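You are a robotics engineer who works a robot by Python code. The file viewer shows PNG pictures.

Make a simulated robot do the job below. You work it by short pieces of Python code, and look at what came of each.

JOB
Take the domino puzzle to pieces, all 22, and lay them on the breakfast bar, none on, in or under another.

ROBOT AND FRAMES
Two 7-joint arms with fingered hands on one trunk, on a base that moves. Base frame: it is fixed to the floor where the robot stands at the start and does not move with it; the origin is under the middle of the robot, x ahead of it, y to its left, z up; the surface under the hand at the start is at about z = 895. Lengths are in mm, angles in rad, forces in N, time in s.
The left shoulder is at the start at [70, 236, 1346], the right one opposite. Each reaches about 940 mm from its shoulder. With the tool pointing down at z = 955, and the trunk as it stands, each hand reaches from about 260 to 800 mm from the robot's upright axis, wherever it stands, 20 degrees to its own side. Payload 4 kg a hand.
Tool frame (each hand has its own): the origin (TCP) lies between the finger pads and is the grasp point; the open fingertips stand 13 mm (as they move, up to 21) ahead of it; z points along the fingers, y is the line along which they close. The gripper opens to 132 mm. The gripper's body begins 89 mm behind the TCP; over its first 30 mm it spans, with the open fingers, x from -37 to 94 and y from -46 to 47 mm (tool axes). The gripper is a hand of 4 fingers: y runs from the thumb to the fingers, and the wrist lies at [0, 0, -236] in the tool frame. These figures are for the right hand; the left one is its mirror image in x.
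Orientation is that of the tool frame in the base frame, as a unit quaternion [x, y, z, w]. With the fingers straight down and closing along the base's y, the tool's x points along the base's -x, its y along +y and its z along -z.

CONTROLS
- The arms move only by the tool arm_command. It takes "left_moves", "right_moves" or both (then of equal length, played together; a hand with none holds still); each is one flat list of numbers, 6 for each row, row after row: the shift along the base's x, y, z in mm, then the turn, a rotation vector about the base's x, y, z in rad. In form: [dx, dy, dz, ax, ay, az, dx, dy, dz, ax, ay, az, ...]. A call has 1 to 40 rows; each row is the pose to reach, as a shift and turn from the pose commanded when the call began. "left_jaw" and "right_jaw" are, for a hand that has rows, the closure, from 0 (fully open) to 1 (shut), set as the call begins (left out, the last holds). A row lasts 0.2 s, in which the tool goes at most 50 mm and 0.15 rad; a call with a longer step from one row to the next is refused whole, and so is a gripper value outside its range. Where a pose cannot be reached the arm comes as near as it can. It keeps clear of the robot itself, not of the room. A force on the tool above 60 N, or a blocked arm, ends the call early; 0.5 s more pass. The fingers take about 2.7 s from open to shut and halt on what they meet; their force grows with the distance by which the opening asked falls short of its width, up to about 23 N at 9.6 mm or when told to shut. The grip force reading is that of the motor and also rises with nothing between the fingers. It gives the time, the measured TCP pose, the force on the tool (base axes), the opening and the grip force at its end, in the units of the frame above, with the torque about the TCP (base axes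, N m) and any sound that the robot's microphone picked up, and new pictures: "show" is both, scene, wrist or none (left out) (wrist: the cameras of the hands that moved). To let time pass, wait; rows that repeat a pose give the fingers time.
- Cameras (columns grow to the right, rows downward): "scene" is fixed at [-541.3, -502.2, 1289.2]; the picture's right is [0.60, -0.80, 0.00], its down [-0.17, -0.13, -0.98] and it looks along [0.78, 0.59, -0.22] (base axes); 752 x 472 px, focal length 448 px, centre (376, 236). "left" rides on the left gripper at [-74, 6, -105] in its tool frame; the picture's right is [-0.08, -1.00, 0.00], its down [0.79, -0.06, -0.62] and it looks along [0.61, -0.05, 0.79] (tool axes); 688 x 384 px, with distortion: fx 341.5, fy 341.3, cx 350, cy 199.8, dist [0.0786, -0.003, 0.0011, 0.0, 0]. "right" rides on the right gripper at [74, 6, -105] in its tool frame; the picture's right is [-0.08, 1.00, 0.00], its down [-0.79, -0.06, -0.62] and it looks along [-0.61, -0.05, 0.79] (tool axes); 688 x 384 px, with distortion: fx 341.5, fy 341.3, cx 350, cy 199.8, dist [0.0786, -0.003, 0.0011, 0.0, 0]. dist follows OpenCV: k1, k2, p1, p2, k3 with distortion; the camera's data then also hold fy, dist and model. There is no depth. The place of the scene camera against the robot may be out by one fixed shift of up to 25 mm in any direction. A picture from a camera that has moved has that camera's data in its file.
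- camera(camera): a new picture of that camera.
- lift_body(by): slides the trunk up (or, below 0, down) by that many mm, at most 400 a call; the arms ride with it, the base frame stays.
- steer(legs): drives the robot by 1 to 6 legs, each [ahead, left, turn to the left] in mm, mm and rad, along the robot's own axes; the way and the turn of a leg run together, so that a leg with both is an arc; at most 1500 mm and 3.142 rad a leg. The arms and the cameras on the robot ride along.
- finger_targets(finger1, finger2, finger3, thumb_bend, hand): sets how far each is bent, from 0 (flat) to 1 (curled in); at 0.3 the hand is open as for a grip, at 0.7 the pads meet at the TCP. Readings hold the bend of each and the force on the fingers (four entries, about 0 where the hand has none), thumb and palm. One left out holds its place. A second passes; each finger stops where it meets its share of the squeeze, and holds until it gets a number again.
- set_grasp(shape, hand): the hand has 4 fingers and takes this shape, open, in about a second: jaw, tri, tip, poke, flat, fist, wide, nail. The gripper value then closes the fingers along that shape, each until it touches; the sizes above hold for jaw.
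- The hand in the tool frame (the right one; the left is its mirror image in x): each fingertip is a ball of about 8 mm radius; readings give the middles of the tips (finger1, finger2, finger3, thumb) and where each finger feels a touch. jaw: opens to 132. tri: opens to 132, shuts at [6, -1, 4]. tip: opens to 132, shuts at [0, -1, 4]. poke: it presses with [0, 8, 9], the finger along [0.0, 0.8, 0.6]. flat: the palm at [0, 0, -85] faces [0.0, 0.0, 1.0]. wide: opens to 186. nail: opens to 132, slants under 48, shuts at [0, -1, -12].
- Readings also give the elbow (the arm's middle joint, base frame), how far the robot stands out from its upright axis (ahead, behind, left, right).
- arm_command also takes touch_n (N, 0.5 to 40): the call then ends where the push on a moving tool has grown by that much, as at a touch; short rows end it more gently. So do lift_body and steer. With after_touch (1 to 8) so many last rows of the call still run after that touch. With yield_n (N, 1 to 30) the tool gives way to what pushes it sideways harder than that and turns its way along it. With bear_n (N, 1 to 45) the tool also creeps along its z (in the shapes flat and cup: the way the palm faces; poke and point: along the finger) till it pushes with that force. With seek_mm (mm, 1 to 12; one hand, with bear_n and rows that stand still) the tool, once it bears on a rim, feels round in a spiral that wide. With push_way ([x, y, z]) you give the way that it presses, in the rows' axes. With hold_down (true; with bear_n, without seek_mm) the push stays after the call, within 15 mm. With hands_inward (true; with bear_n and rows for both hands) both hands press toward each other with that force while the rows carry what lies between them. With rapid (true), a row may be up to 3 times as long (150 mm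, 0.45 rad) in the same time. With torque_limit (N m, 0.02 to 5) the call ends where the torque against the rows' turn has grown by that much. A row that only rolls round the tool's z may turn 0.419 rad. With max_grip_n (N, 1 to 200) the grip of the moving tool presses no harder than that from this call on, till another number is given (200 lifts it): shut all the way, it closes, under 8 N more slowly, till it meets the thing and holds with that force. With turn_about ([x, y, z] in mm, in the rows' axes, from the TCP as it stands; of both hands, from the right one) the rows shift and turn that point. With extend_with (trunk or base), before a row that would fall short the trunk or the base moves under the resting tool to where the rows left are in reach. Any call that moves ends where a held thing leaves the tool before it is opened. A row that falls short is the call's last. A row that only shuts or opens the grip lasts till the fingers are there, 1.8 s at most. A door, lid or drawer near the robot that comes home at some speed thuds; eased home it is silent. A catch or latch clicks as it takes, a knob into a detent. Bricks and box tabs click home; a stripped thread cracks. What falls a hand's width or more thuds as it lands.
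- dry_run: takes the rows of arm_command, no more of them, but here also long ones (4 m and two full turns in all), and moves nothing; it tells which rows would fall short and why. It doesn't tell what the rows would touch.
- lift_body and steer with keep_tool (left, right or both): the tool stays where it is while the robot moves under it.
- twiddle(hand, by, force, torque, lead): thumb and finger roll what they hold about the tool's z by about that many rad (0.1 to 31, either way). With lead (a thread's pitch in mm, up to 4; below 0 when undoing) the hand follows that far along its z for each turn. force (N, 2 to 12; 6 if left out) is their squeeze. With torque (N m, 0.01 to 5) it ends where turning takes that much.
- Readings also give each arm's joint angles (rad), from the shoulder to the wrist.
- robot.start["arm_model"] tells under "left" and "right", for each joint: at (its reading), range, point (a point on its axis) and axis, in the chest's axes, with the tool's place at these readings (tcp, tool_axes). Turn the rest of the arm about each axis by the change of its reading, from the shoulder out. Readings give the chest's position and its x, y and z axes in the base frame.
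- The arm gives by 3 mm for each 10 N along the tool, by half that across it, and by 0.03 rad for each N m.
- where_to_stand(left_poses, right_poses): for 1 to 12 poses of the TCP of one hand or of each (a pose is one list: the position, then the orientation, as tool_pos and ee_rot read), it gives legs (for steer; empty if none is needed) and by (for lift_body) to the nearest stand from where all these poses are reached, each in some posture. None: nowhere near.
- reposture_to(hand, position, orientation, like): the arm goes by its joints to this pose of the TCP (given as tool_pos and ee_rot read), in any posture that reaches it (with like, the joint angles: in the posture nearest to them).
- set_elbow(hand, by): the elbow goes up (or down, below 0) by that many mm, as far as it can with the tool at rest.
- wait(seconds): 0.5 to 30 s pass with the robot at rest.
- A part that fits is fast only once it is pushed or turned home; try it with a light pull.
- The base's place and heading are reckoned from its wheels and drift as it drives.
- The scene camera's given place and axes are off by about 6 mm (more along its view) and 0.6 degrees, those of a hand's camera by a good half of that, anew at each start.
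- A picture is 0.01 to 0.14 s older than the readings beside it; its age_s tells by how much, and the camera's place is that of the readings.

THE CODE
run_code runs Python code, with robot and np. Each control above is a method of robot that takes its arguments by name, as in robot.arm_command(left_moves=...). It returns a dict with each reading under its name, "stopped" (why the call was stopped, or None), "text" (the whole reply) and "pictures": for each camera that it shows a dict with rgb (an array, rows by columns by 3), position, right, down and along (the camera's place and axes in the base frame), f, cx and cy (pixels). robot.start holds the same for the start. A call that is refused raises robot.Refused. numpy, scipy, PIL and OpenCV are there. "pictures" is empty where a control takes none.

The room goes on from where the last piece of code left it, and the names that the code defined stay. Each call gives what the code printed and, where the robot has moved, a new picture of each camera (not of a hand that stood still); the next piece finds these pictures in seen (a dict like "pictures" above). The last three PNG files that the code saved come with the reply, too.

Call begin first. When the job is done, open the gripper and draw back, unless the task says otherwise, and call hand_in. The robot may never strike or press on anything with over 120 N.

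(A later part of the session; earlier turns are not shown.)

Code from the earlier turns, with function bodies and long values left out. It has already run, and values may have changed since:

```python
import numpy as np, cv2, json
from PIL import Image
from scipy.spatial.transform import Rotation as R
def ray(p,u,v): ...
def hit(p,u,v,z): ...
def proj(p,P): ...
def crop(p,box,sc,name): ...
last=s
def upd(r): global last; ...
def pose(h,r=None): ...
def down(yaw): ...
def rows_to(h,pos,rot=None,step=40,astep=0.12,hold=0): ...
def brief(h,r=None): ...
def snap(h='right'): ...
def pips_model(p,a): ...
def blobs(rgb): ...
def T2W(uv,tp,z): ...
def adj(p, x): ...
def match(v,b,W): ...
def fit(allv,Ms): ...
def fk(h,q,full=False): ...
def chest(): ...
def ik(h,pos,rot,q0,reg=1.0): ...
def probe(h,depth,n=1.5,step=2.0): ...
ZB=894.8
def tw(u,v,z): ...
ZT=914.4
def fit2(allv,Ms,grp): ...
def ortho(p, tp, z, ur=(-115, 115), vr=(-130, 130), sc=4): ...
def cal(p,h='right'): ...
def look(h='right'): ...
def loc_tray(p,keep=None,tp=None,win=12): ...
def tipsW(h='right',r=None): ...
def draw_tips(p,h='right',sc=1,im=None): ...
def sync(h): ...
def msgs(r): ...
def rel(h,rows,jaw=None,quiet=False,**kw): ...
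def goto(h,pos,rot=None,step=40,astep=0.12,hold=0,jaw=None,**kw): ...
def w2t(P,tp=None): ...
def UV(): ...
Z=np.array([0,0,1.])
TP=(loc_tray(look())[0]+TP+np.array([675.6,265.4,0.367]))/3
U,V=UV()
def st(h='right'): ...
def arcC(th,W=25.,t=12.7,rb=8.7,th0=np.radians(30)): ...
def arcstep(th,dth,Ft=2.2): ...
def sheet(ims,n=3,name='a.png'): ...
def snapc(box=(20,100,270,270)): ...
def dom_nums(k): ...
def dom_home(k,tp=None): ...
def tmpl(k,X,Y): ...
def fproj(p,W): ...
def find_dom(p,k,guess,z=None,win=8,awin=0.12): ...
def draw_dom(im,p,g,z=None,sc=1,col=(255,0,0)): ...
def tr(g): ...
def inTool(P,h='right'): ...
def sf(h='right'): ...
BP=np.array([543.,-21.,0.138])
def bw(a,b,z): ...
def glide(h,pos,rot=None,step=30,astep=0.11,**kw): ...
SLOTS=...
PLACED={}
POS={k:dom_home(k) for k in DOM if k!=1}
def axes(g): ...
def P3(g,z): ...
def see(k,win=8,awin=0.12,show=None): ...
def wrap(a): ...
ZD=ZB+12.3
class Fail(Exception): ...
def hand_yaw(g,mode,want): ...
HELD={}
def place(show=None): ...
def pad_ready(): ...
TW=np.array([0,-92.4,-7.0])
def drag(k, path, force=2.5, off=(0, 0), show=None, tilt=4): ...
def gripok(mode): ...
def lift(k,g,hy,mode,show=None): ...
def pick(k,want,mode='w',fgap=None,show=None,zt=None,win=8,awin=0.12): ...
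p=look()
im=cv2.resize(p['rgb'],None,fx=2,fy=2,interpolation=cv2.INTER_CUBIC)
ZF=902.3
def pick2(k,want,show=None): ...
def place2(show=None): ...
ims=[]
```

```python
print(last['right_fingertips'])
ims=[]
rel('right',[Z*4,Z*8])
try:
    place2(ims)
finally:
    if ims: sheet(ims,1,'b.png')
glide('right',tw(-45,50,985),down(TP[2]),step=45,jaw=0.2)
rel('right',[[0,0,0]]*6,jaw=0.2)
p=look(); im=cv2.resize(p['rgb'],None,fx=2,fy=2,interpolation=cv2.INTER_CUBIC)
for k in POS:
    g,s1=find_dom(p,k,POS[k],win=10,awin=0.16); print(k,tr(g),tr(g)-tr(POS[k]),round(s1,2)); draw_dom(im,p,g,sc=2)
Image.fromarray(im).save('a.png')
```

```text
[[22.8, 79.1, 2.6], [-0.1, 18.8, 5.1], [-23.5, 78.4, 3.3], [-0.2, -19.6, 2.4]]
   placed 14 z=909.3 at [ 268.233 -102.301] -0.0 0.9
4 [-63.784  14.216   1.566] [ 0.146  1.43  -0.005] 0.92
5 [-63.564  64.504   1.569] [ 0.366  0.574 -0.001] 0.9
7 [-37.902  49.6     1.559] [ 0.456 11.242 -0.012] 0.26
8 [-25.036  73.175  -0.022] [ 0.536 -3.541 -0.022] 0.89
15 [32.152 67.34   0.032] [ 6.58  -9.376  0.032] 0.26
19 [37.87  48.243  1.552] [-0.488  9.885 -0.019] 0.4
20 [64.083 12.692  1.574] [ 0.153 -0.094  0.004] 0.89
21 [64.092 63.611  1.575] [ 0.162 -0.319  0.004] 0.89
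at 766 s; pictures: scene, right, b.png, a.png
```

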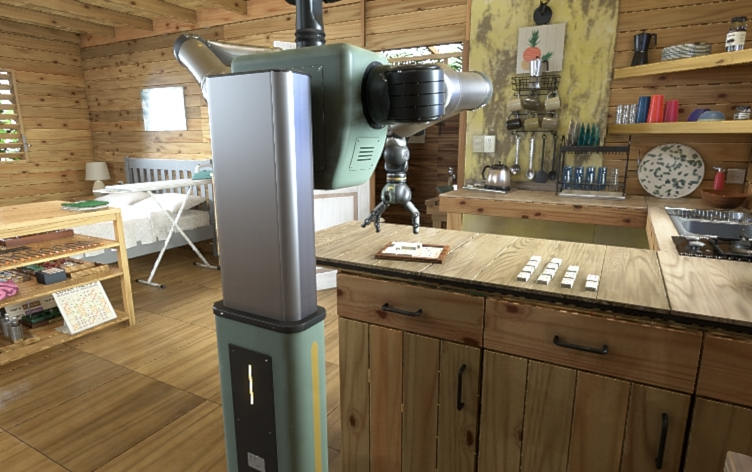

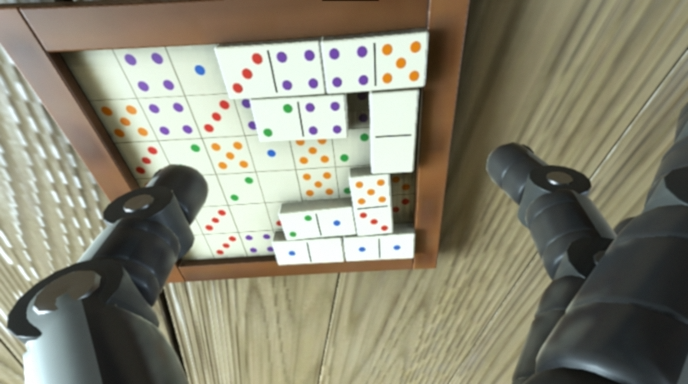

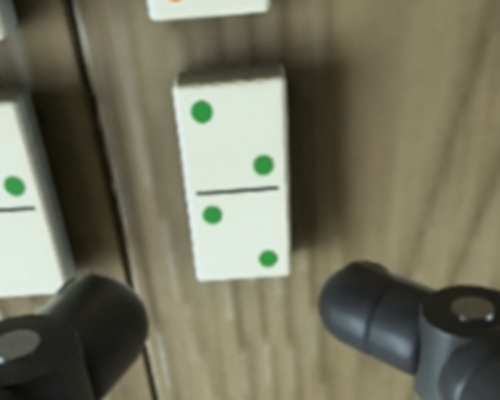

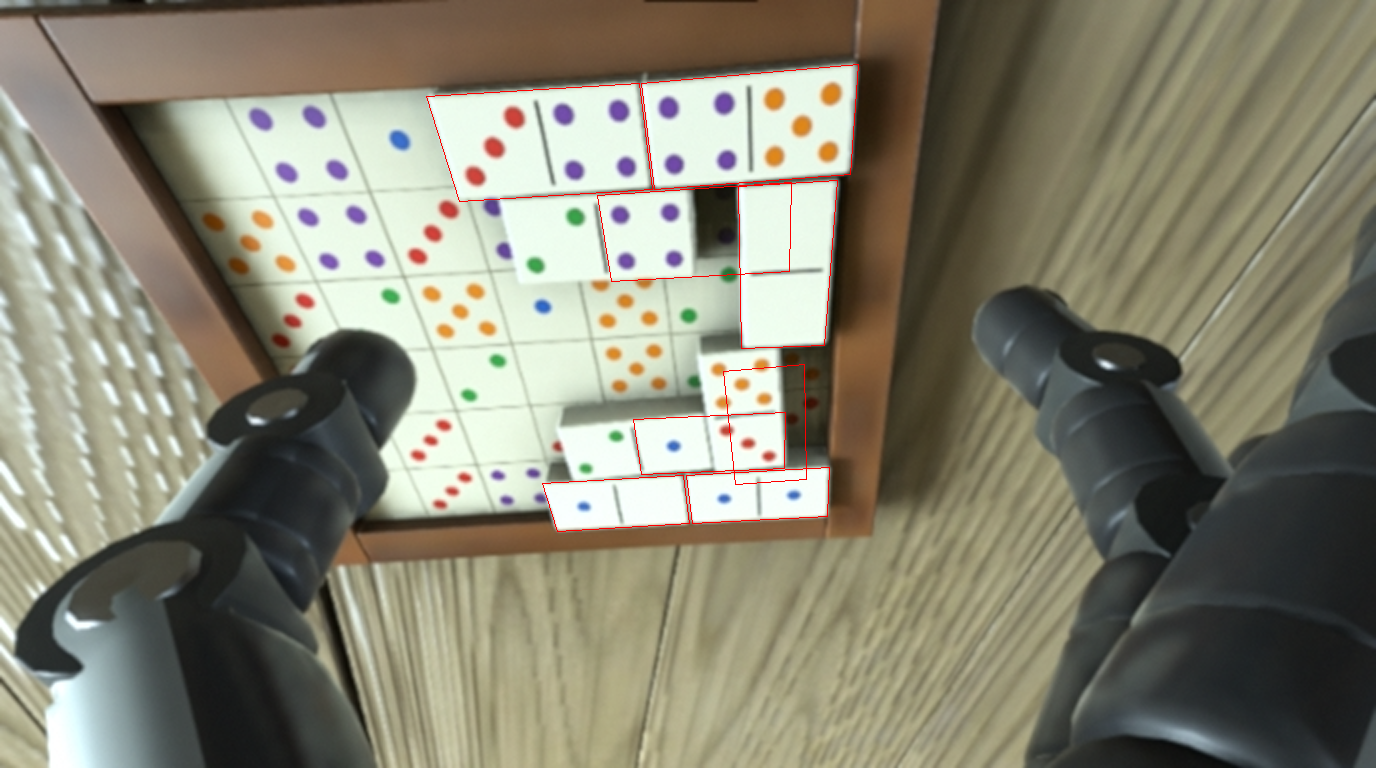

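```python
for k in (7,15,19):
    POS[k]=POS[k]-np.r_[V[:2]*15,0]
for k in POS:
    g,s1=find_dom(p,k,POS[k],win=6,awin=0.12); print(k,tr(g),round(s1,2)); POS[k]=g
def drag(k,path,force=2.5,off=(0,0),show=None,tilt=4,to=None):
    Q=R.from_rotvec(U*np.radians(tilt))*down(TP[2])
    g=POS[k]; c=P3(g,ZT)+U*off[0]+V*off[1]
    if pose('right')[0][2]<940: rel('right',[Z*12,Z*28])
    glide('right',c+Z*35-Q.apply(TW),Q,step=45,astep=0.14)
    pad_ready()
    p=look(); g,s1=find_dom(p,k,POS[k],win=5,awin=0.08)
    if s1>0.55: POS[k]=g
    g=POS[k]; c=P3(g,ZT)+U*off[0]+V*off[1]
    path=[np.array(q,float) for q in path]
    if to is not None: path.append(np.array(to)-tr(g)[:2]-sum(path,np.zeros(2)))
    goto('right',c+Z*(9+6)-Q.apply(TW),Q,step=10,hold=1)
    r=rel('right',[[0,0,-1*(i+1)] for i in range(14)],touch_n=1.5,quiet=True)
    if not r['stopped']: raise Fail('no touch')
    r=rel('right',[[0,0,0]]*3,bear_n=force,push_way=[0,0,-1])
    rows=[];cur=np.zeros(3); stp=max(3.0,sum(np.linalg.norm(q) for q in path)/35)
    for du,dv in path:
        d=U*du+V*dv; n=int(np.ceil(np.linalg.norm(d)/stp))
        rows+=[cur+d*(i+1)/n for i in range(n)]; cur=cur+d
    r=rel('right',rows+[rows[-1]],bear_n=force,push_way=[0,0,-1])
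    f=r['right_finger forces']
    rel('right',[Z*6,Z*20,Z*45])
    guess=g+np.r_[cur[:2]*0.97,0]
    glide('right',P3(guess,975)+V*20,down(TP[2]),step=45)
    p=look(); g2,s2=find_dom(p,k,guess,win=max(8,0.15*np.linalg.norm(cur)),awin=0.4)
    print(f' drag {k}: from {tr(g)} ({s1:.2f}) to {tr(g2)} ({s2:.2f})',f)
    if show is not None:
        im=p['rgb'].copy(); draw_dom(im,p,g2); show.append(cv2.resize(im[0:300,150:525],(500,400),interpolation=cv2.INTER_CUBIC))
    if s2<0.7: raise Fail('lost')
    POS[k]=g2
def pick2(k,want,show=None,cj=0.865):
    jaw=0.73; ty=-0.7
    hy=hand_yaw(POS[k],'w',want)
    if pose('right')[0][2]<950: raise Fail('start low')
    if last['right_shape']!='tip': upd(robot.set_grasp(shape='tip',hand='right'))
    r=glide('right',P3(POS[k],ZT+50),down(hy),step=45,astep=0.14,jaw=jaw,max_grip_n=6)
    if r['extra']: raise Fail('short')
    for i in range(4):
        if abs(last['right_width']-132*(1-jaw))<2: break
        rel('right',[[0,0,0]]*3,jaw=jaw)
    p=look(); g,s1=find_dom(p,k,POS[k])
    if s1<0.6: raise Fail(f'domino {k} not found {s1:.2f}')
    POS[k]=g; hy=hand_yaw(g,'w',hy); Q=down(hy); Yh=Q.apply([0,1,0]); Xh=Q.apply([1,0,0])
    goto('right',P3(g,ZT+12)-Yh*ty,Q,step=12,hold=1)
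    for it in range(3):
        p=look(); g_,s2=find_dom(p,k,g,win=3,awin=0.04)
        if s2>0.55: g=g_
        e=inTool(P3(g,ZT))-[0,ty,0]
        if abs(e[1])<1.8 and abs(e[0])<1.5: break
        rel('right',[(Yh*e[1]+Xh*e[0])*0.6]*2)
    r=rel('right',[[0,0,-0.8*(i+1)] for i in range(18)],touch_n=1.5,quiet=True); z=pose('right')[0][2]
    print(f' {k}: found {tr(g)} s={s1:.2f}; down stop={bool(r["stopped"])} z={z:.1f} e={e[:2]} w={last["right_width"]} ff={last["right_finger forces"]}')
    if z>ZF+15+2.2: raise Fail('not down')
    rel('right',[Z*0.3]*7,jaw=cj,max_grip_n=6)
    print('   shut w',last['right_width'],'ff',last['right_finger forces'],'z',pose('right')[0][2],last.get('right_touch'),last['right_fingertips'][0])
    if not gripok('w'): raise Fail('grip wrong')
    zg=pose('right')[0][2]
    rel('right',[Z*d for d in (1,2.5,4.5,7,10)])
    if not gripok('w'): sf(); raise Fail('not held low')
    rel('right',[Z*d for d in (2,6,12,18,24,28,30)])
    p=look(); print('   lifted w',last['right_width'],'ff',last['right_finger forces'],last.get('right_touch'))
    if show is not None: show.append(cv2.resize(p['rgb'][60:260,230:480],None,fx=2,fy=2,interpolation=cv2.INTER_CUBIC))
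    if not gripok('w'): raise Fail('not held')
    HELD.update(k=k,mode='w',dyaw=wrap(g[2]-hy),hy=hy,zg=zg)
ims=[]
try:
    drag(7,[(6,-4)],to=(-31,-45),show=ims)
    pick2(7,TP[2]+np.pi/2,show=ims); place2(ims)
finally:
    if ims: sheet(ims,3)
```

```text
4 [-63.784  14.216   1.566] 0.92
5 [-63.564  64.504   1.569] 0.9
7 [-38.318  23.716   1.554] 0.92
8 [-25.036  73.175  -0.022] 0.89
15 [25.891 60.074  0.044] 0.92
19 [38.011 23.104  1.622] 0.92
20 [64.083 12.692  1.574] 0.89
21 [64.092 63.611  1.575] 0.89
wide 170.5 [[22.8, 90.6, -6.1], [0.3, 91.9, -6.3], [-23.1, 91.5, -6.2], [0.3, -93.0, -8.1]]
 drag 7: from [-39.269  24.349   1.55 ] (0.92) to [-31.125 -44.347   1.556] (0.92) [0.0, 0.0, 0.0, 0.1, 2.3, 0.0]
 7: found [-31.218 -43.831   1.554] s=0.90; down stop=True z=918.1 e=[ 0.296 -0.087] w=35.6 ff=[0.0, 0.0, 0.1, 0.0, 0.0, 0.0]
   shut w 23.0 ff [0.0, 4.8, 0.1, 0.0, 4.7, 0.0] z 918.2 [None, [-0.1, 12.1, 4.8], None, [0.5, -12.8, 2.9]] [22.6, 83.0, 2.6]
   lifted w 23.0 ff [0.0, 4.6, 0.0, 0.0, 4.7, 0.0] [None, [0.4, 11.9, 4.7], None, [-0.1, -12.6, 3.3]]
   placed 7 z=909.4 at [ 76.268 -43.873] 0.01 0.88
at 809 s; pictures: scene, right, a.png
```

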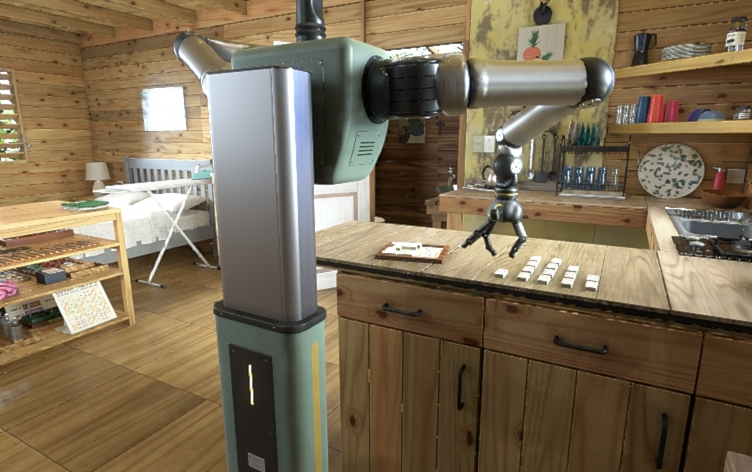

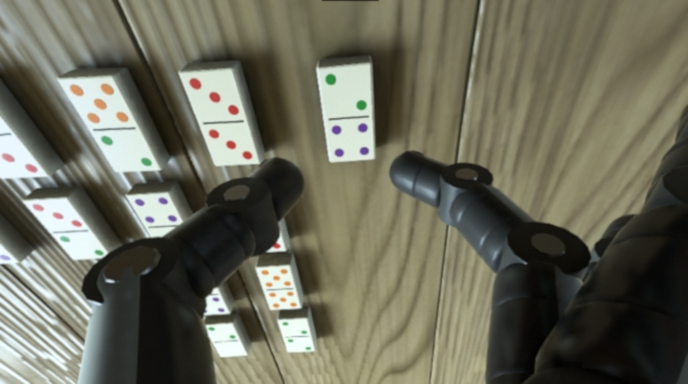

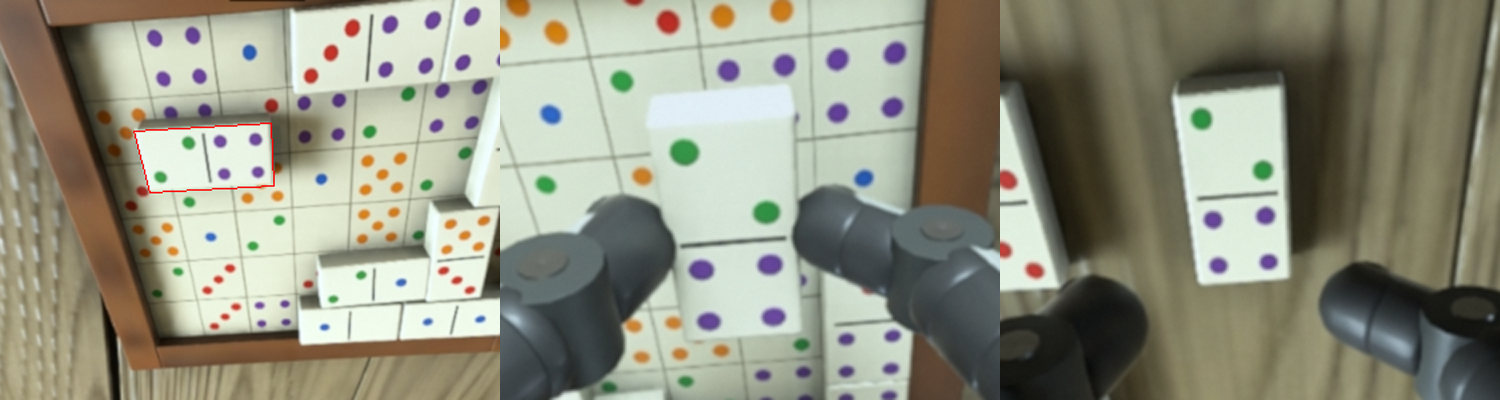

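```python
ims=[]
try:
    for k,path in ((4,[(5,-10)]),(5,[(1,-36)]),(19,[(-6,-8)])):
        drag(k,path,to=(-31,-45),show=ims)
        pick2(k,TP[2]+np.pi/2,show=ims); place2(ims)
finally:
    if ims: sheet(ims,3)
```

```text
wide 164.3 [[22.8, 90.7, -5.6], [-0.6, 90.4, -5.6], [-22.8, 91.0, -5.8], [0.7, -92.3, -6.8]]
 drag 4: from [-64.145  14.609   1.564] (0.90) to [-30.706 -46.143   1.567] (0.93) [0.1, 0.0, 0.0, 0.0, 2.7, 0.0]
 4: found [-30.838 -45.838   1.566] s=0.92; down stop=True z=917.1 e=[ 0.801 -0.082] w=36.5 ff=[0.0, 0.2, 0.0, 0.0, 0.0, 0.0]
   shut w 22.8 ff [0.1, 4.7, 0.1, 0.0, 4.8, 0.0] z 918.3 [None, [0.6, 12.1, 4.7], None, [-0.1, -13.3, 3.8]] [23.3, 82.6, 2.5]
   lifted w 22.0 ff [0.0, 4.8, 0.1, 0.0, 4.8, 0.1] [None, [0.1, 10.6, 5.2], None, [0.1, -13.8, 2.9]]
   placed 4 z=909.0 at [139.778 -45.454] -0.0 0.89
wide 168.3 [[22.5, 91.8, -7.6], [0.2, 90.8, -6.4], [-22.7, 90.6, -5.7], [-0.3, -93.8, -9.3]]
 drag 5: from [-64.988  64.06    1.57 ] (0.91) to [-31.098 -45.544   1.572] (0.94) [0.0, 0.1, 0.1, 0.0, 2.8, 0.0]
 5: found [-30.027 -44.935   1.568] s=0.91; down stop=True z=918.0 e=[-0.884 -0.183] w=35.8 ff=[0.0, 0.0, 0.0, 0.0, 1.4, 0.1]
   shut w 23.6 ff [0.0, 4.3, 0.0, 0.1, 5.7, 0.0] z 917.8 [None, [0.2, 11.5, 5.3], None, [-0.1, -15.2, 6.0]] [23.3, 79.6, 2.9]
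   lifted w 23.6 ff [0.0, 4.4, 0.0, 0.1, 4.4, 0.0] [None, [-0.5, 12.2, 3.9], None, [0.3, -12.9, 3.4]]
   placed 5 z=908.9 at [209.203 -48.07 ] 0.0 0.89
wide 167.8 [[22.9, 91.6, -6.2], [0.2, 91.0, -6.2], [-22.9, 91.2, -5.9], [-0.9, -94.4, -8.7]]
 drag 19: from [34.956 23.643  1.615] (0.86) to [-27.748 -45.133   1.601] (0.93) [0.0, 0.0, 0.1, 0.0, 2.2, 0.0]
 19: found [-27.105 -44.839   1.604] s=0.89; down stop=True z=917.1 e=[ 0.595 -1.698] w=34.4 ff=[0.0, 0.0, 0.1, 0.0, 1.8, 0.0]
   shut w 21.7 ff [0.0, 4.7, 0.0, 0.0, 5.9, 0.0] z 916.9 [None, [-0.1, 12.2, 5.5], None, [-0.1, -15.0, 5.4]] [23.1, 88.9, -1.2]
   lifted w 21.7 ff [0.0, 4.9, 0.0, 0.0, 4.9, 0.0] [None, [0.3, 12.5, 5.6], None, [-0.4, -13.2, 2.9]]
   placed 19 z=908.9 at [270.701 -45.097] 0.0 0.89
at 953 s; pictures: scene, right, a.png
```

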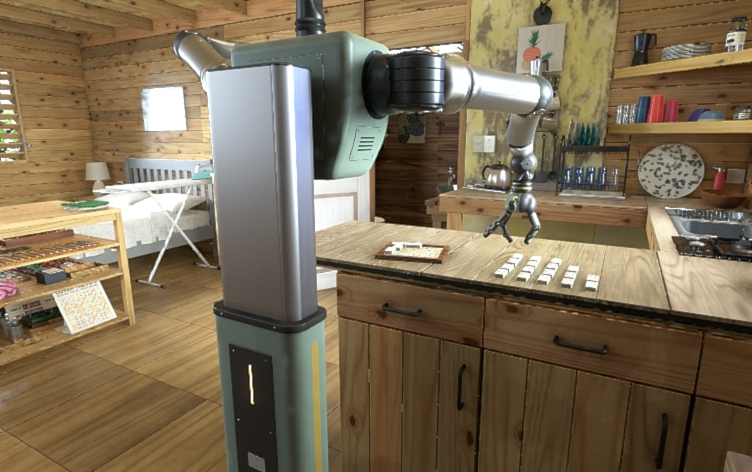

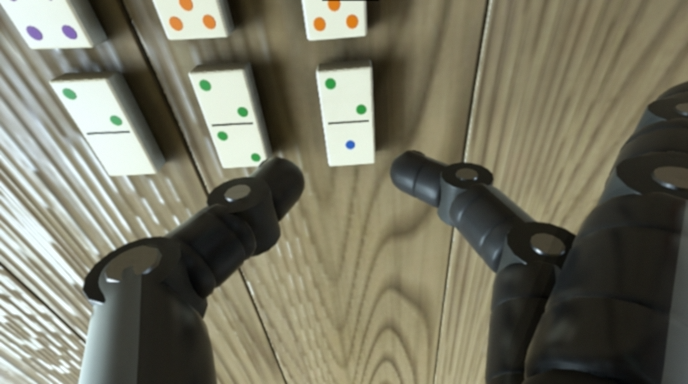

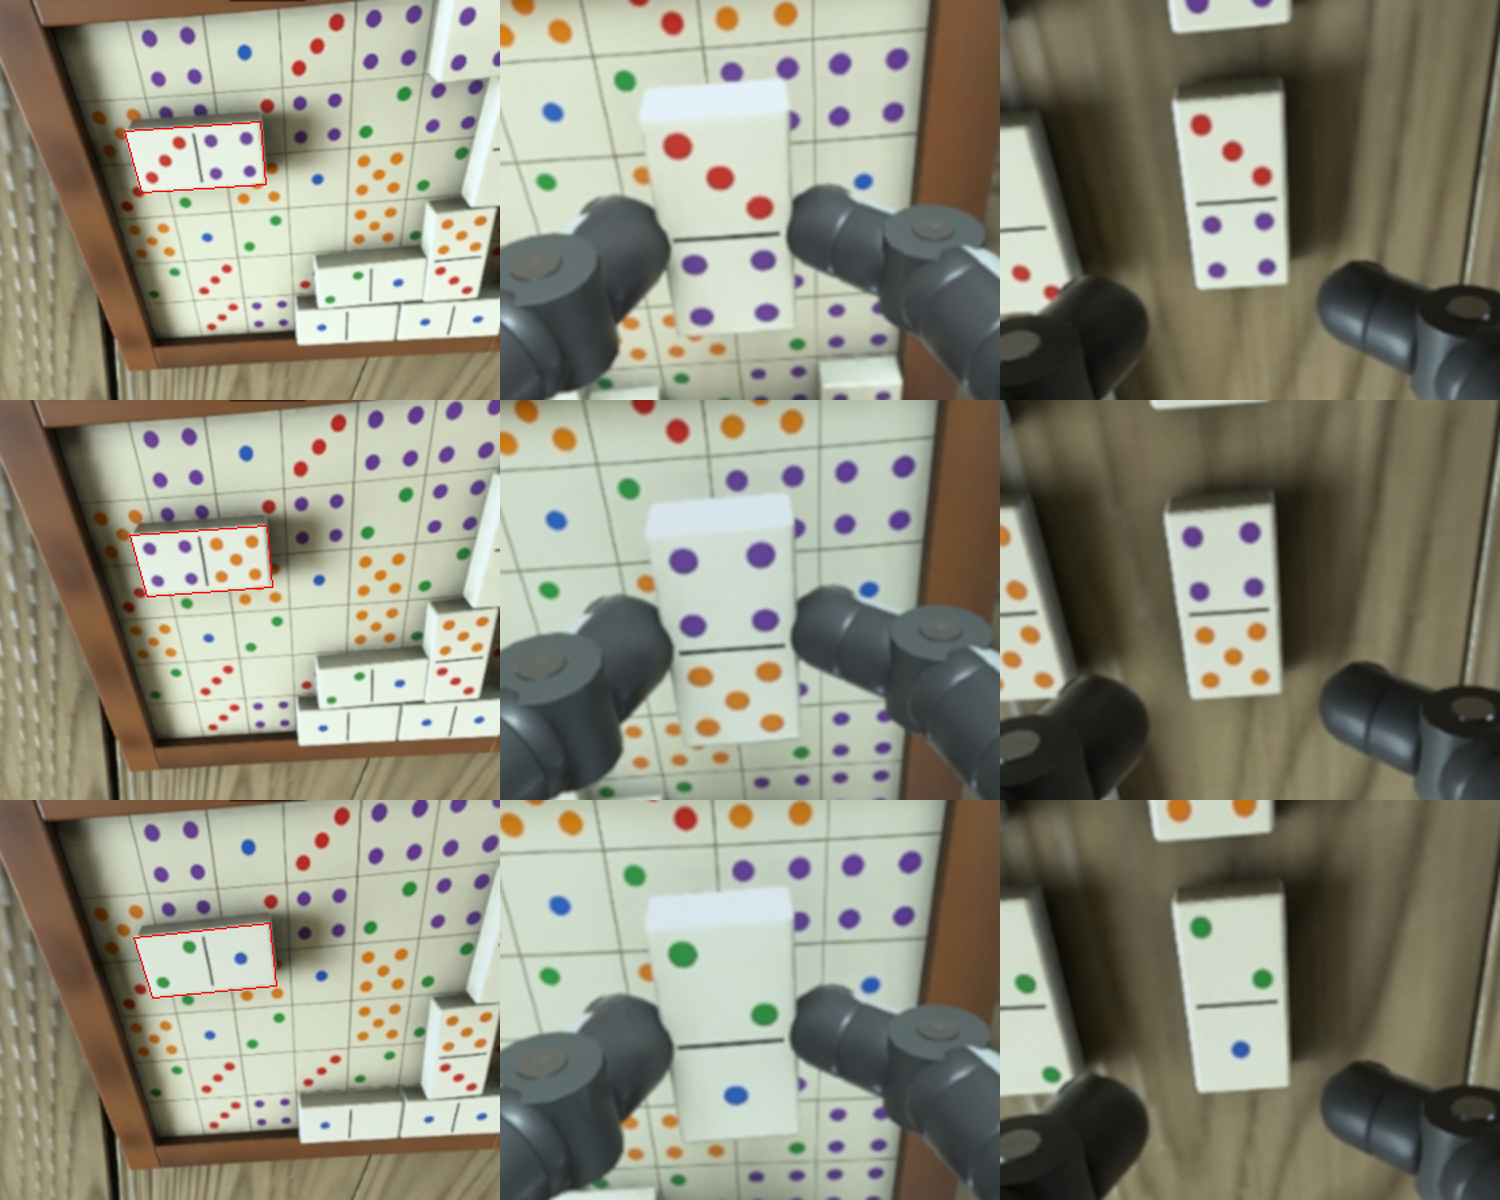

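```python
ims=[]
try:
    for k,path in ((20,[(-6,-8)]),(21,[(-0.5,-52)])):
        drag(k,path,to=(-31,-45),show=ims)
        pick2(k,TP[2]+np.pi/2,show=ims); place2(ims)
finally:
    if ims: sheet(ims,3)
```

```text
wide 168.1 [[23.2, 91.3, -6.0], [-0.1, 91.5, -7.2], [-22.4, 91.0, -7.0], [0.0, -93.8, -7.6]]
 drag 20: from [62.176 12.711  1.577] (0.88) to [-28.93  -42.148   1.538] (0.88) [0.0, 0.1, 0.1, 0.0, 2.5, 0.0]
 20: found [-28.858 -42.438   1.546] s=0.85; down stop=True z=918.6 e=[ 1.273 -0.166] w=35.3 ff=[0.0, 0.0, 0.0, 0.0, 0.1, 0.0]
   shut w 21.7 ff [0.0, 5.2, 0.0, 0.0, 5.4, 0.0] z 918.6 [None, [0.6, 11.7, 5.4], None, [-0.2, -14.1, 2.8]] [22.3, 80.3, 3.0]
   lifted w 21.7 ff [0.0, 4.8, 0.0, 0.0, 5.0, 0.1] [None, [0.5, 12.1, 5.2], None, [-0.8, -12.8, 2.7]]
   placed 20 z=909.4 at [72.365  8.04 ] -0.0 0.92
['right hand out of reach, approached as far as the arm can: row 14 (row 14: joint 2 at its end (1 is at the shoulder); short by 4.0 mm and 0.0 rad)']
wide 166.7 [[23.8, 92.4, -5.8], [0.1, 92.1, -6.4], [-23.4, 92.7, -6.5], [-0.3, -94.6, -8.0]]
['right hand out of reach, approached as far as the arm can: row 1 (row 1: joint 2 at its end (1 is at the shoulder); short by 5.0 mm and 0.0 rad)']
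Traceback (most recent call last):
  File "code55", line 5, in <module>
    drag(k,path,to=(-31,-45),show=ims)
    ~~~~^^^^^^^^^^^^^^^^^^^^^^^^^^^^^^
  File "code53", line 19, in drag
    if not r['stopped']: raise Fail('no touch')
                         ^^^^^^^^^^^^^^^^^^^^^^
Fail: no touch
at 1015 s; pictures: scene, right, a.png
```

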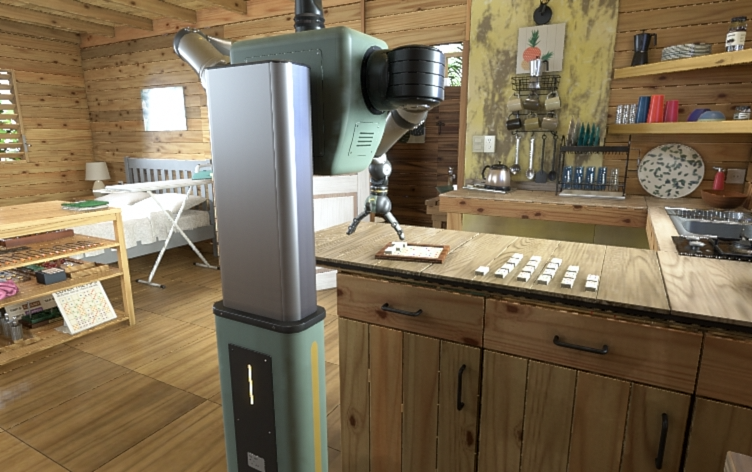

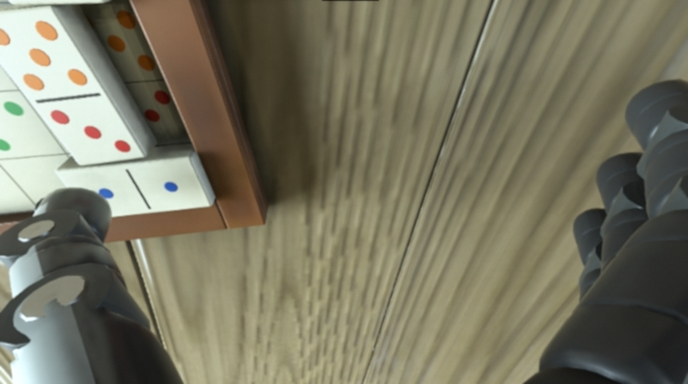

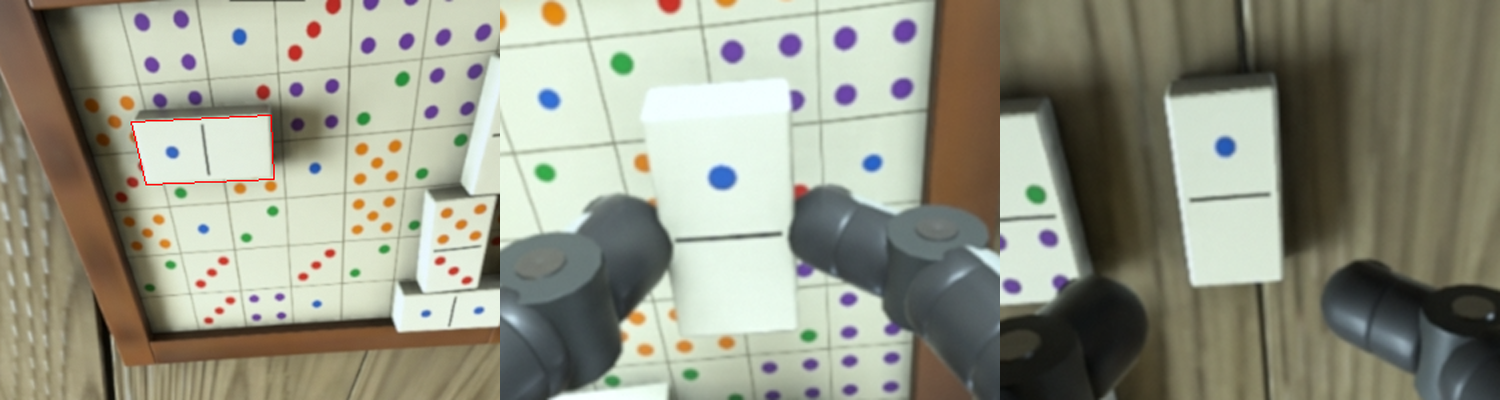

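```python
sync('right')
def drag(k,path,force=2.5,off=(0,0),show=None,tilt=4,to=None,dyaw=0):
    yw=TP[2]+dyaw
    Q=R.from_rotvec(np.array([np.cos(yw),np.sin(yw),0])*np.radians(tilt))*down(yw)
    g=POS[k]; c=P3(g,ZT)+U*off[0]+V*off[1]
    if pose('right')[0][2]<940: rel('right',[Z*12,Z*28])
    r=glide('right',c+Z*42-Q.apply(TW),Q,step=45,astep=0.14)
    if r['extra']: raise Fail('short')
    pad_ready()
    p=look(); g,s1=find_dom(p,k,POS[k],win=5,awin=0.08)
    if s1>0.55: POS[k]=g
    g=POS[k]; c=P3(g,ZT)+U*off[0]+V*off[1]
    path=[np.array(q,float) for q in path]
    if to is not None: path.append(np.array(to)-tr(g)[:2]-sum(path,np.zeros(2)))
    r=goto('right',c+Z*(9+6)-Q.apply(TW),Q,step=10,hold=1)
    if r['extra']: raise Fail('short')
    r=rel('right',[[0,0,-1*(i+1)] for i in range(14)],touch_n=1.5,quiet=True)
    if not r['stopped']: raise Fail('no touch')
    r=rel('right',[[0,0,0]]*3,bear_n=force,push_way=[0,0,-1])
    rows=[];cur=np.zeros(3); stp=max(3.0,sum(np.linalg.norm(q) for q in path)/35)
    for du,dv in path:
        d=U*du+V*dv; n=int(np.ceil(np.linalg.norm(d)/stp))
        rows+=[cur+d*(i+1)/n for i in range(n)]; cur=cur+d
    r=rel('right',rows+[rows[-1]],bear_n=force,push_way=[0,0,-1])
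    f=r['right_finger forces']
    rel('right',[Z*6,Z*20,Z*45])
    guess=g+np.r_[cur[:2]*0.97,0]
    glide('right',P3(guess,975)+V*20,down(TP[2]),step=45,astep=0.14)
    p=look(); g2,s2=find_dom(p,k,guess,win=max(8,0.15*np.linalg.norm(cur)),awin=0.4)
    print(f' drag {k}: from {tr(g)} ({s1:.2f}) to {tr(g2)} ({s2:.2f})',f)
    if show is not None:
        im=p['rgb'].copy(); draw_dom(im,p,g2); show.append(cv2.resize(im[0:300,150:525],(500,400),interpolation=cv2.INTER_CUBIC))
    if s2<0.7: raise Fail('lost')
    POS[k]=g2
print(tr(POS[21]))
goto('right',tw(40,90,970),step=20)
ims=[]
try:
    drag(21,[(-0.5,-52)],to=(-31,-45),show=ims,dyaw=np.pi/2)
    pick2(21,TP[2]+np.pi/2,show=ims); place2(ims)
finally:
    if ims: sheet(ims,3)
```

```text
[62.656 64.096  1.574]
 drag 21: from [63.415 63.74   1.573] (0.82) to [-31.776 -45.273   1.557] (0.91) [0.0, 0.0, 0.0, 0.1, 2.0, 0.1]
 21: found [-31.112 -44.872   1.555] s=0.87; down stop=True z=917.1 e=[ 1.049 -1.583] w=36.2 ff=[0.0, 0.3, 0.1, 0.0, 2.7, 0.0]
   shut w 22.8 ff [0.0, 4.6, 0.0, 0.1, 6.7, 0.1] z 917.1 [None, [0.4, 12.7, 5.1], None, [-0.4, -16.0, 7.8]] [22.9, 88.4, -0.3]
   lifted w 22.4 ff [0.0, 4.8, 0.0, 0.0, 4.7, 0.1] [None, [0.5, 11.4, 4.7], None, [0.1, -12.7, 2.3]]
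   placed 21 z=909.8 at [141.643  10.992] 0.0 0.91
at 1065 s; pictures: scene, right, a.png
```

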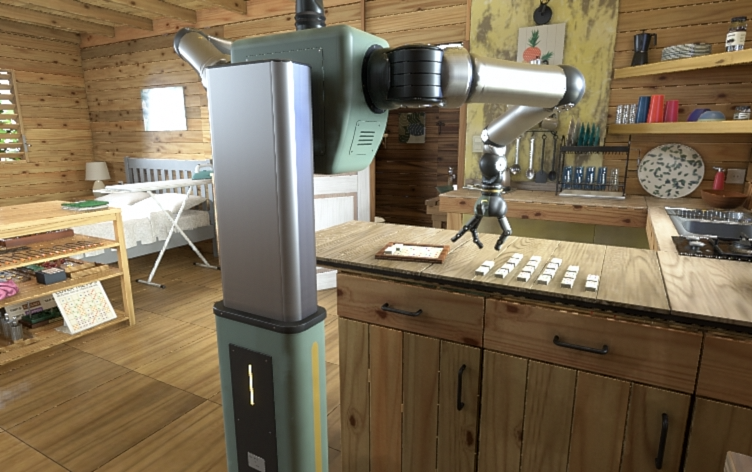

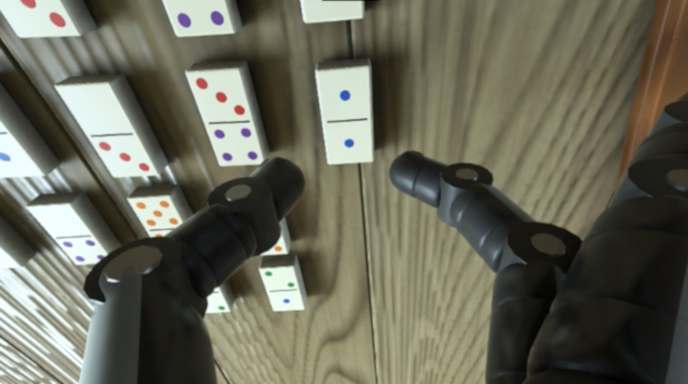

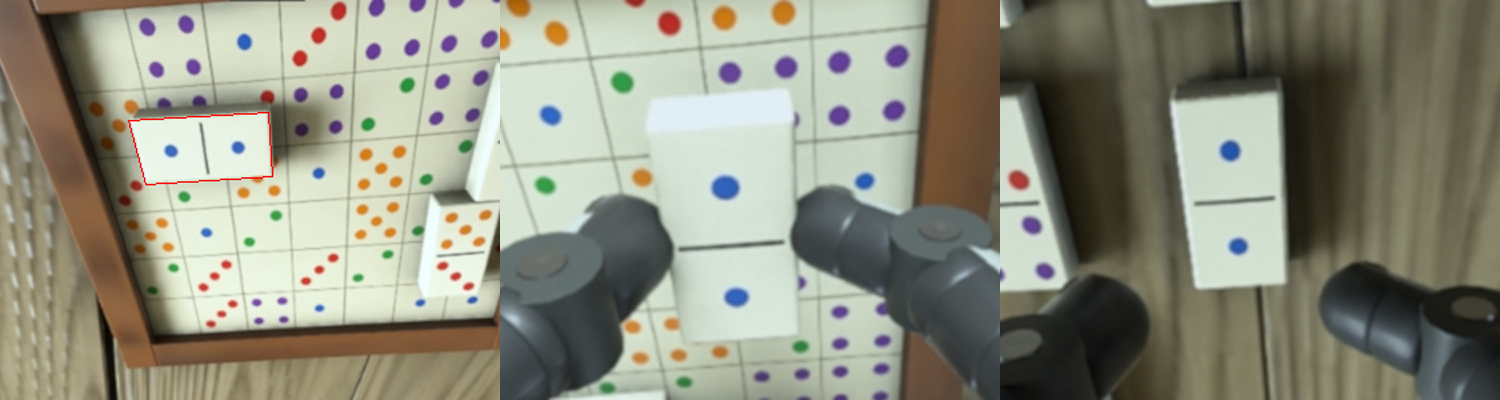

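```python
ims=[]
try:
    for k,path,to in ((15,[(2,-20)],(25,-50)),(8,[],(-15,-45))):
        drag(k,path,to=to,show=ims,dyaw=np.pi/2 if k==15 else np.pi/3)
        pick2(k,TP[2],show=ims); place2(ims)
finally:
    if ims: sheet(ims,3)
```

```text
wide 168.4 [[23.4, 92.3, -5.7], [0.9, 91.8, -6.1], [-23.3, 91.9, -6.0], [0.0, -93.2, -7.1]]
 drag 15: from [24.789 58.65   0.018] (0.86) to [ 23.293 -49.022   0.005] (0.97) [0.0, 0.1, 0.0, 0.0, 2.4, 0.0]
 15: found [ 23.719 -48.101   0.003] s=0.94; down stop=True z=916.2 e=[-0.598 -1.641] w=35.8 ff=[0.1, 0.0, 0.0, 0.0, 0.2, 0.0]
   shut w 21.8 ff [0.0, 5.3, 0.0, 0.1, 5.7, 0.1] z 916.2 [None, [-0.2, 12.4, 4.9], None, [0.2, -12.9, 3.9]] [23.2, 78.6, 4.5]
   lifted w 21.7 ff [0.1, 5.4, 0.1, 0.0, 5.4, 0.1] [None, [0.1, 12.0, 4.8], None, [-0.4, -12.8, 3.8]]
   placed 15 z=909.3 at [202.767  11.254] 0.0 0.89
wide 168.4 [[22.7, 92.1, -7.2], [0.0, 92.2, -6.5], [-22.8, 91.7, -7.8], [0.2, -92.0, -7.5]]
 drag 8: from [-25.396  72.834  -0.017] (0.87) to [-14.046 -44.35   -0.045] (0.88) [0.0, 0.0, 0.0, 0.1, 2.2, 0.1]
 8: found [-15.745 -42.975  -0.041] s=0.85; down stop=True z=917.8 e=[-0.342  1.367] w=35.7 ff=[0.1, 0.0, 0.1, 0.0, 0.0, 0.0]
   shut w 21.5 ff [0.0, 5.1, 0.1, 0.0, 5.1, 0.0] z 917.9 [None, [0.1, 12.6, 5.1], None, [-0.1, -13.1, 4.3]] [23.1, 80.1, 4.3]
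   lifted w 21.5 ff [0.0, 5.2, 0.0, 0.0, 5.2, 0.1] [None, [-0.3, 13.1, 5.1], None, [-0.1, -12.4, 4.0]]
   placed 8 z=910.2 at [269.492  11.751] 0.0 0.94
at 1160 s; pictures: scene, right, a.png
```

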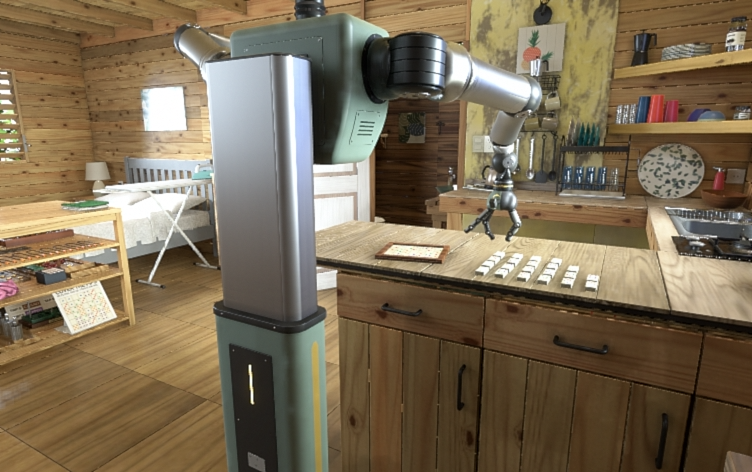

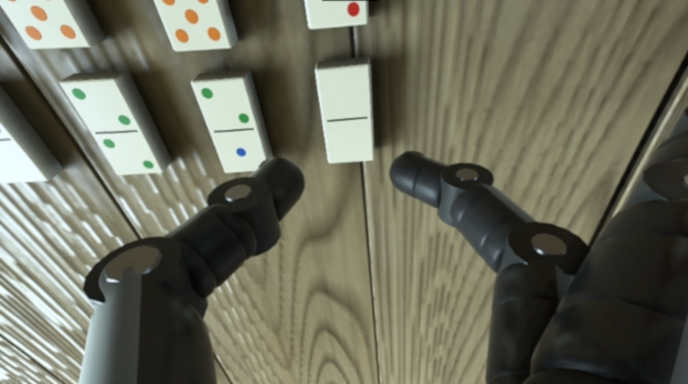

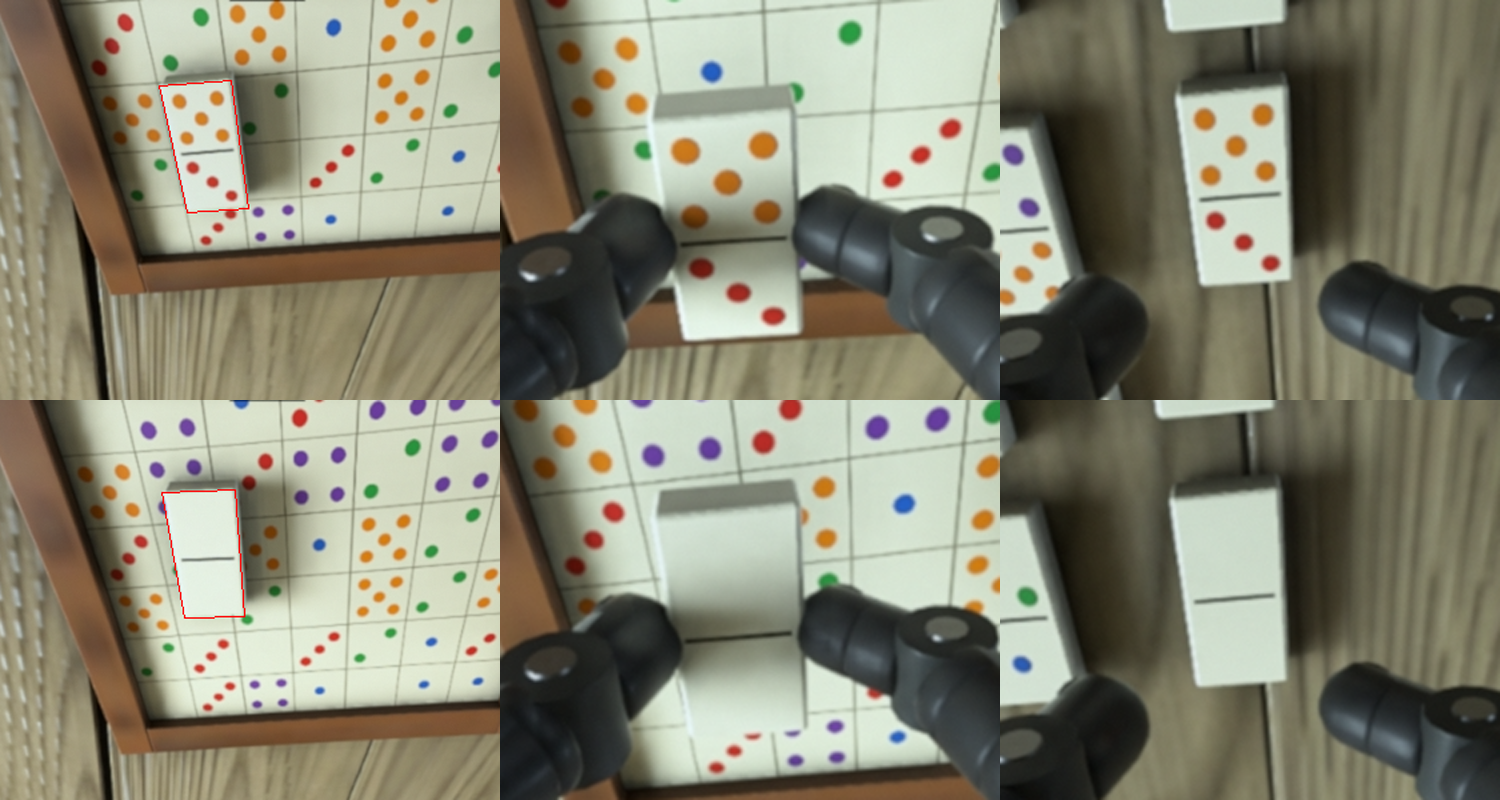

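```python
glide('right',bw(230,10,1000),down(BP[2]),step=45)
upd(robot.set_grasp(shape='jaw',hand='right'))
glide('right',tw(-60,0,995),down(TP[2]),step=45); pA=look()
glide('right',tw(55,-60,965),down(TP[2]),step=45); pB=look()
glide('right',tw(-40,40,965),down(TP[2]+1.4),step=45,astep=0.14); pC=look()
Image.fromarray(np.vstack([cv2.resize(q['rgb'],None,fx=2,fy=2,interpolation=cv2.INTER_CUBIC) for q in (pA,)])).save('a.png')
Image.fromarray(np.vstack([cv2.resize(q['rgb'][0:260,120:600],None,fx=2.6,fy=2.6,interpolation=cv2.INTER_CUBIC) for q in (pB,pC)])).save('b.png')
glide('right',tw(-40,0,1040),down(TP[2]+0.6),step=45,astep=0.14)
r=glide('right',bw(40,-130,1130),down(BP[2]),step=45,astep=0.14)
p=look(); im=cv2.resize(p['rgb'],None,fx=2,fy=2,interpolation=cv2.INTER_CUBIC)
for k,g0 in PLACED.items():
    g,s1=find_dom(p,k,g0,z=ZD,win=6,awin=0.08); print(k,dom_nums(k),w2t(P3(g,0),BP)[:2],'moved',round(np.linalg.norm((g-g0)[:2]),1),round(s1,2))
Image.fromarray(im).save('c.png'); print(len(PLACED))
```

```text
1 (0, 5) [  76.57  -272.507] moved 0.9 0.88
2 (4, 4) [ 137.897 -271.084] moved 0.3 0.84
3 (1, 3) [  75.351 -215.717] moved 0.4 0.89
9 (3, 2) [ 138.992 -215.498] moved 0.9 0.87
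10 (5, 1) [ 206.356 -215.718] moved 1.6 0.81
11 (5, 2) [  75.205 -158.027] moved 2.6 0.89
6 (4, 1) [ 139.524 -160.524] moved 1.6 0.85
18 (0, 4) [ 207.591 -159.591] moved 0.9 0.78
16 (2, 0) [ 270.1   -161.488] moved 0.9 0.82
17 (3, 3) [  74.734 -105.398] moved 2.2 0.89
12 (0, 3) [ 142.891 -104.363] moved 1.3 0.86
13 (5, 5) [ 206.267 -104.273] moved 1.3 0.79
14 (2, 2) [ 269.243 -102.026] moved 1.0 0.8
7 (2, 4) [ 76.563 -44.23 ] moved 0.5 0.8
4 (3, 4) [139.714 -46.417] moved 1.0 0.81
5 (4, 5) [209.658 -47.521] moved 0.7 0.75
19 (2, 1) [271.969 -46.043] moved 1.6 0.76
20 (1, 0) [74.578  9.009] moved 2.4 0.78
21 (1, 1) [142.603  11.068] moved 1.0 0.77
15 (5, 3) [204.894  10.951] moved 2.1 0.74
8 (0, 0) [270.258  10.747] moved 1.3 0.7
21
at 1175 s; pictures: scene, right, a.png, b.png, c.png
```

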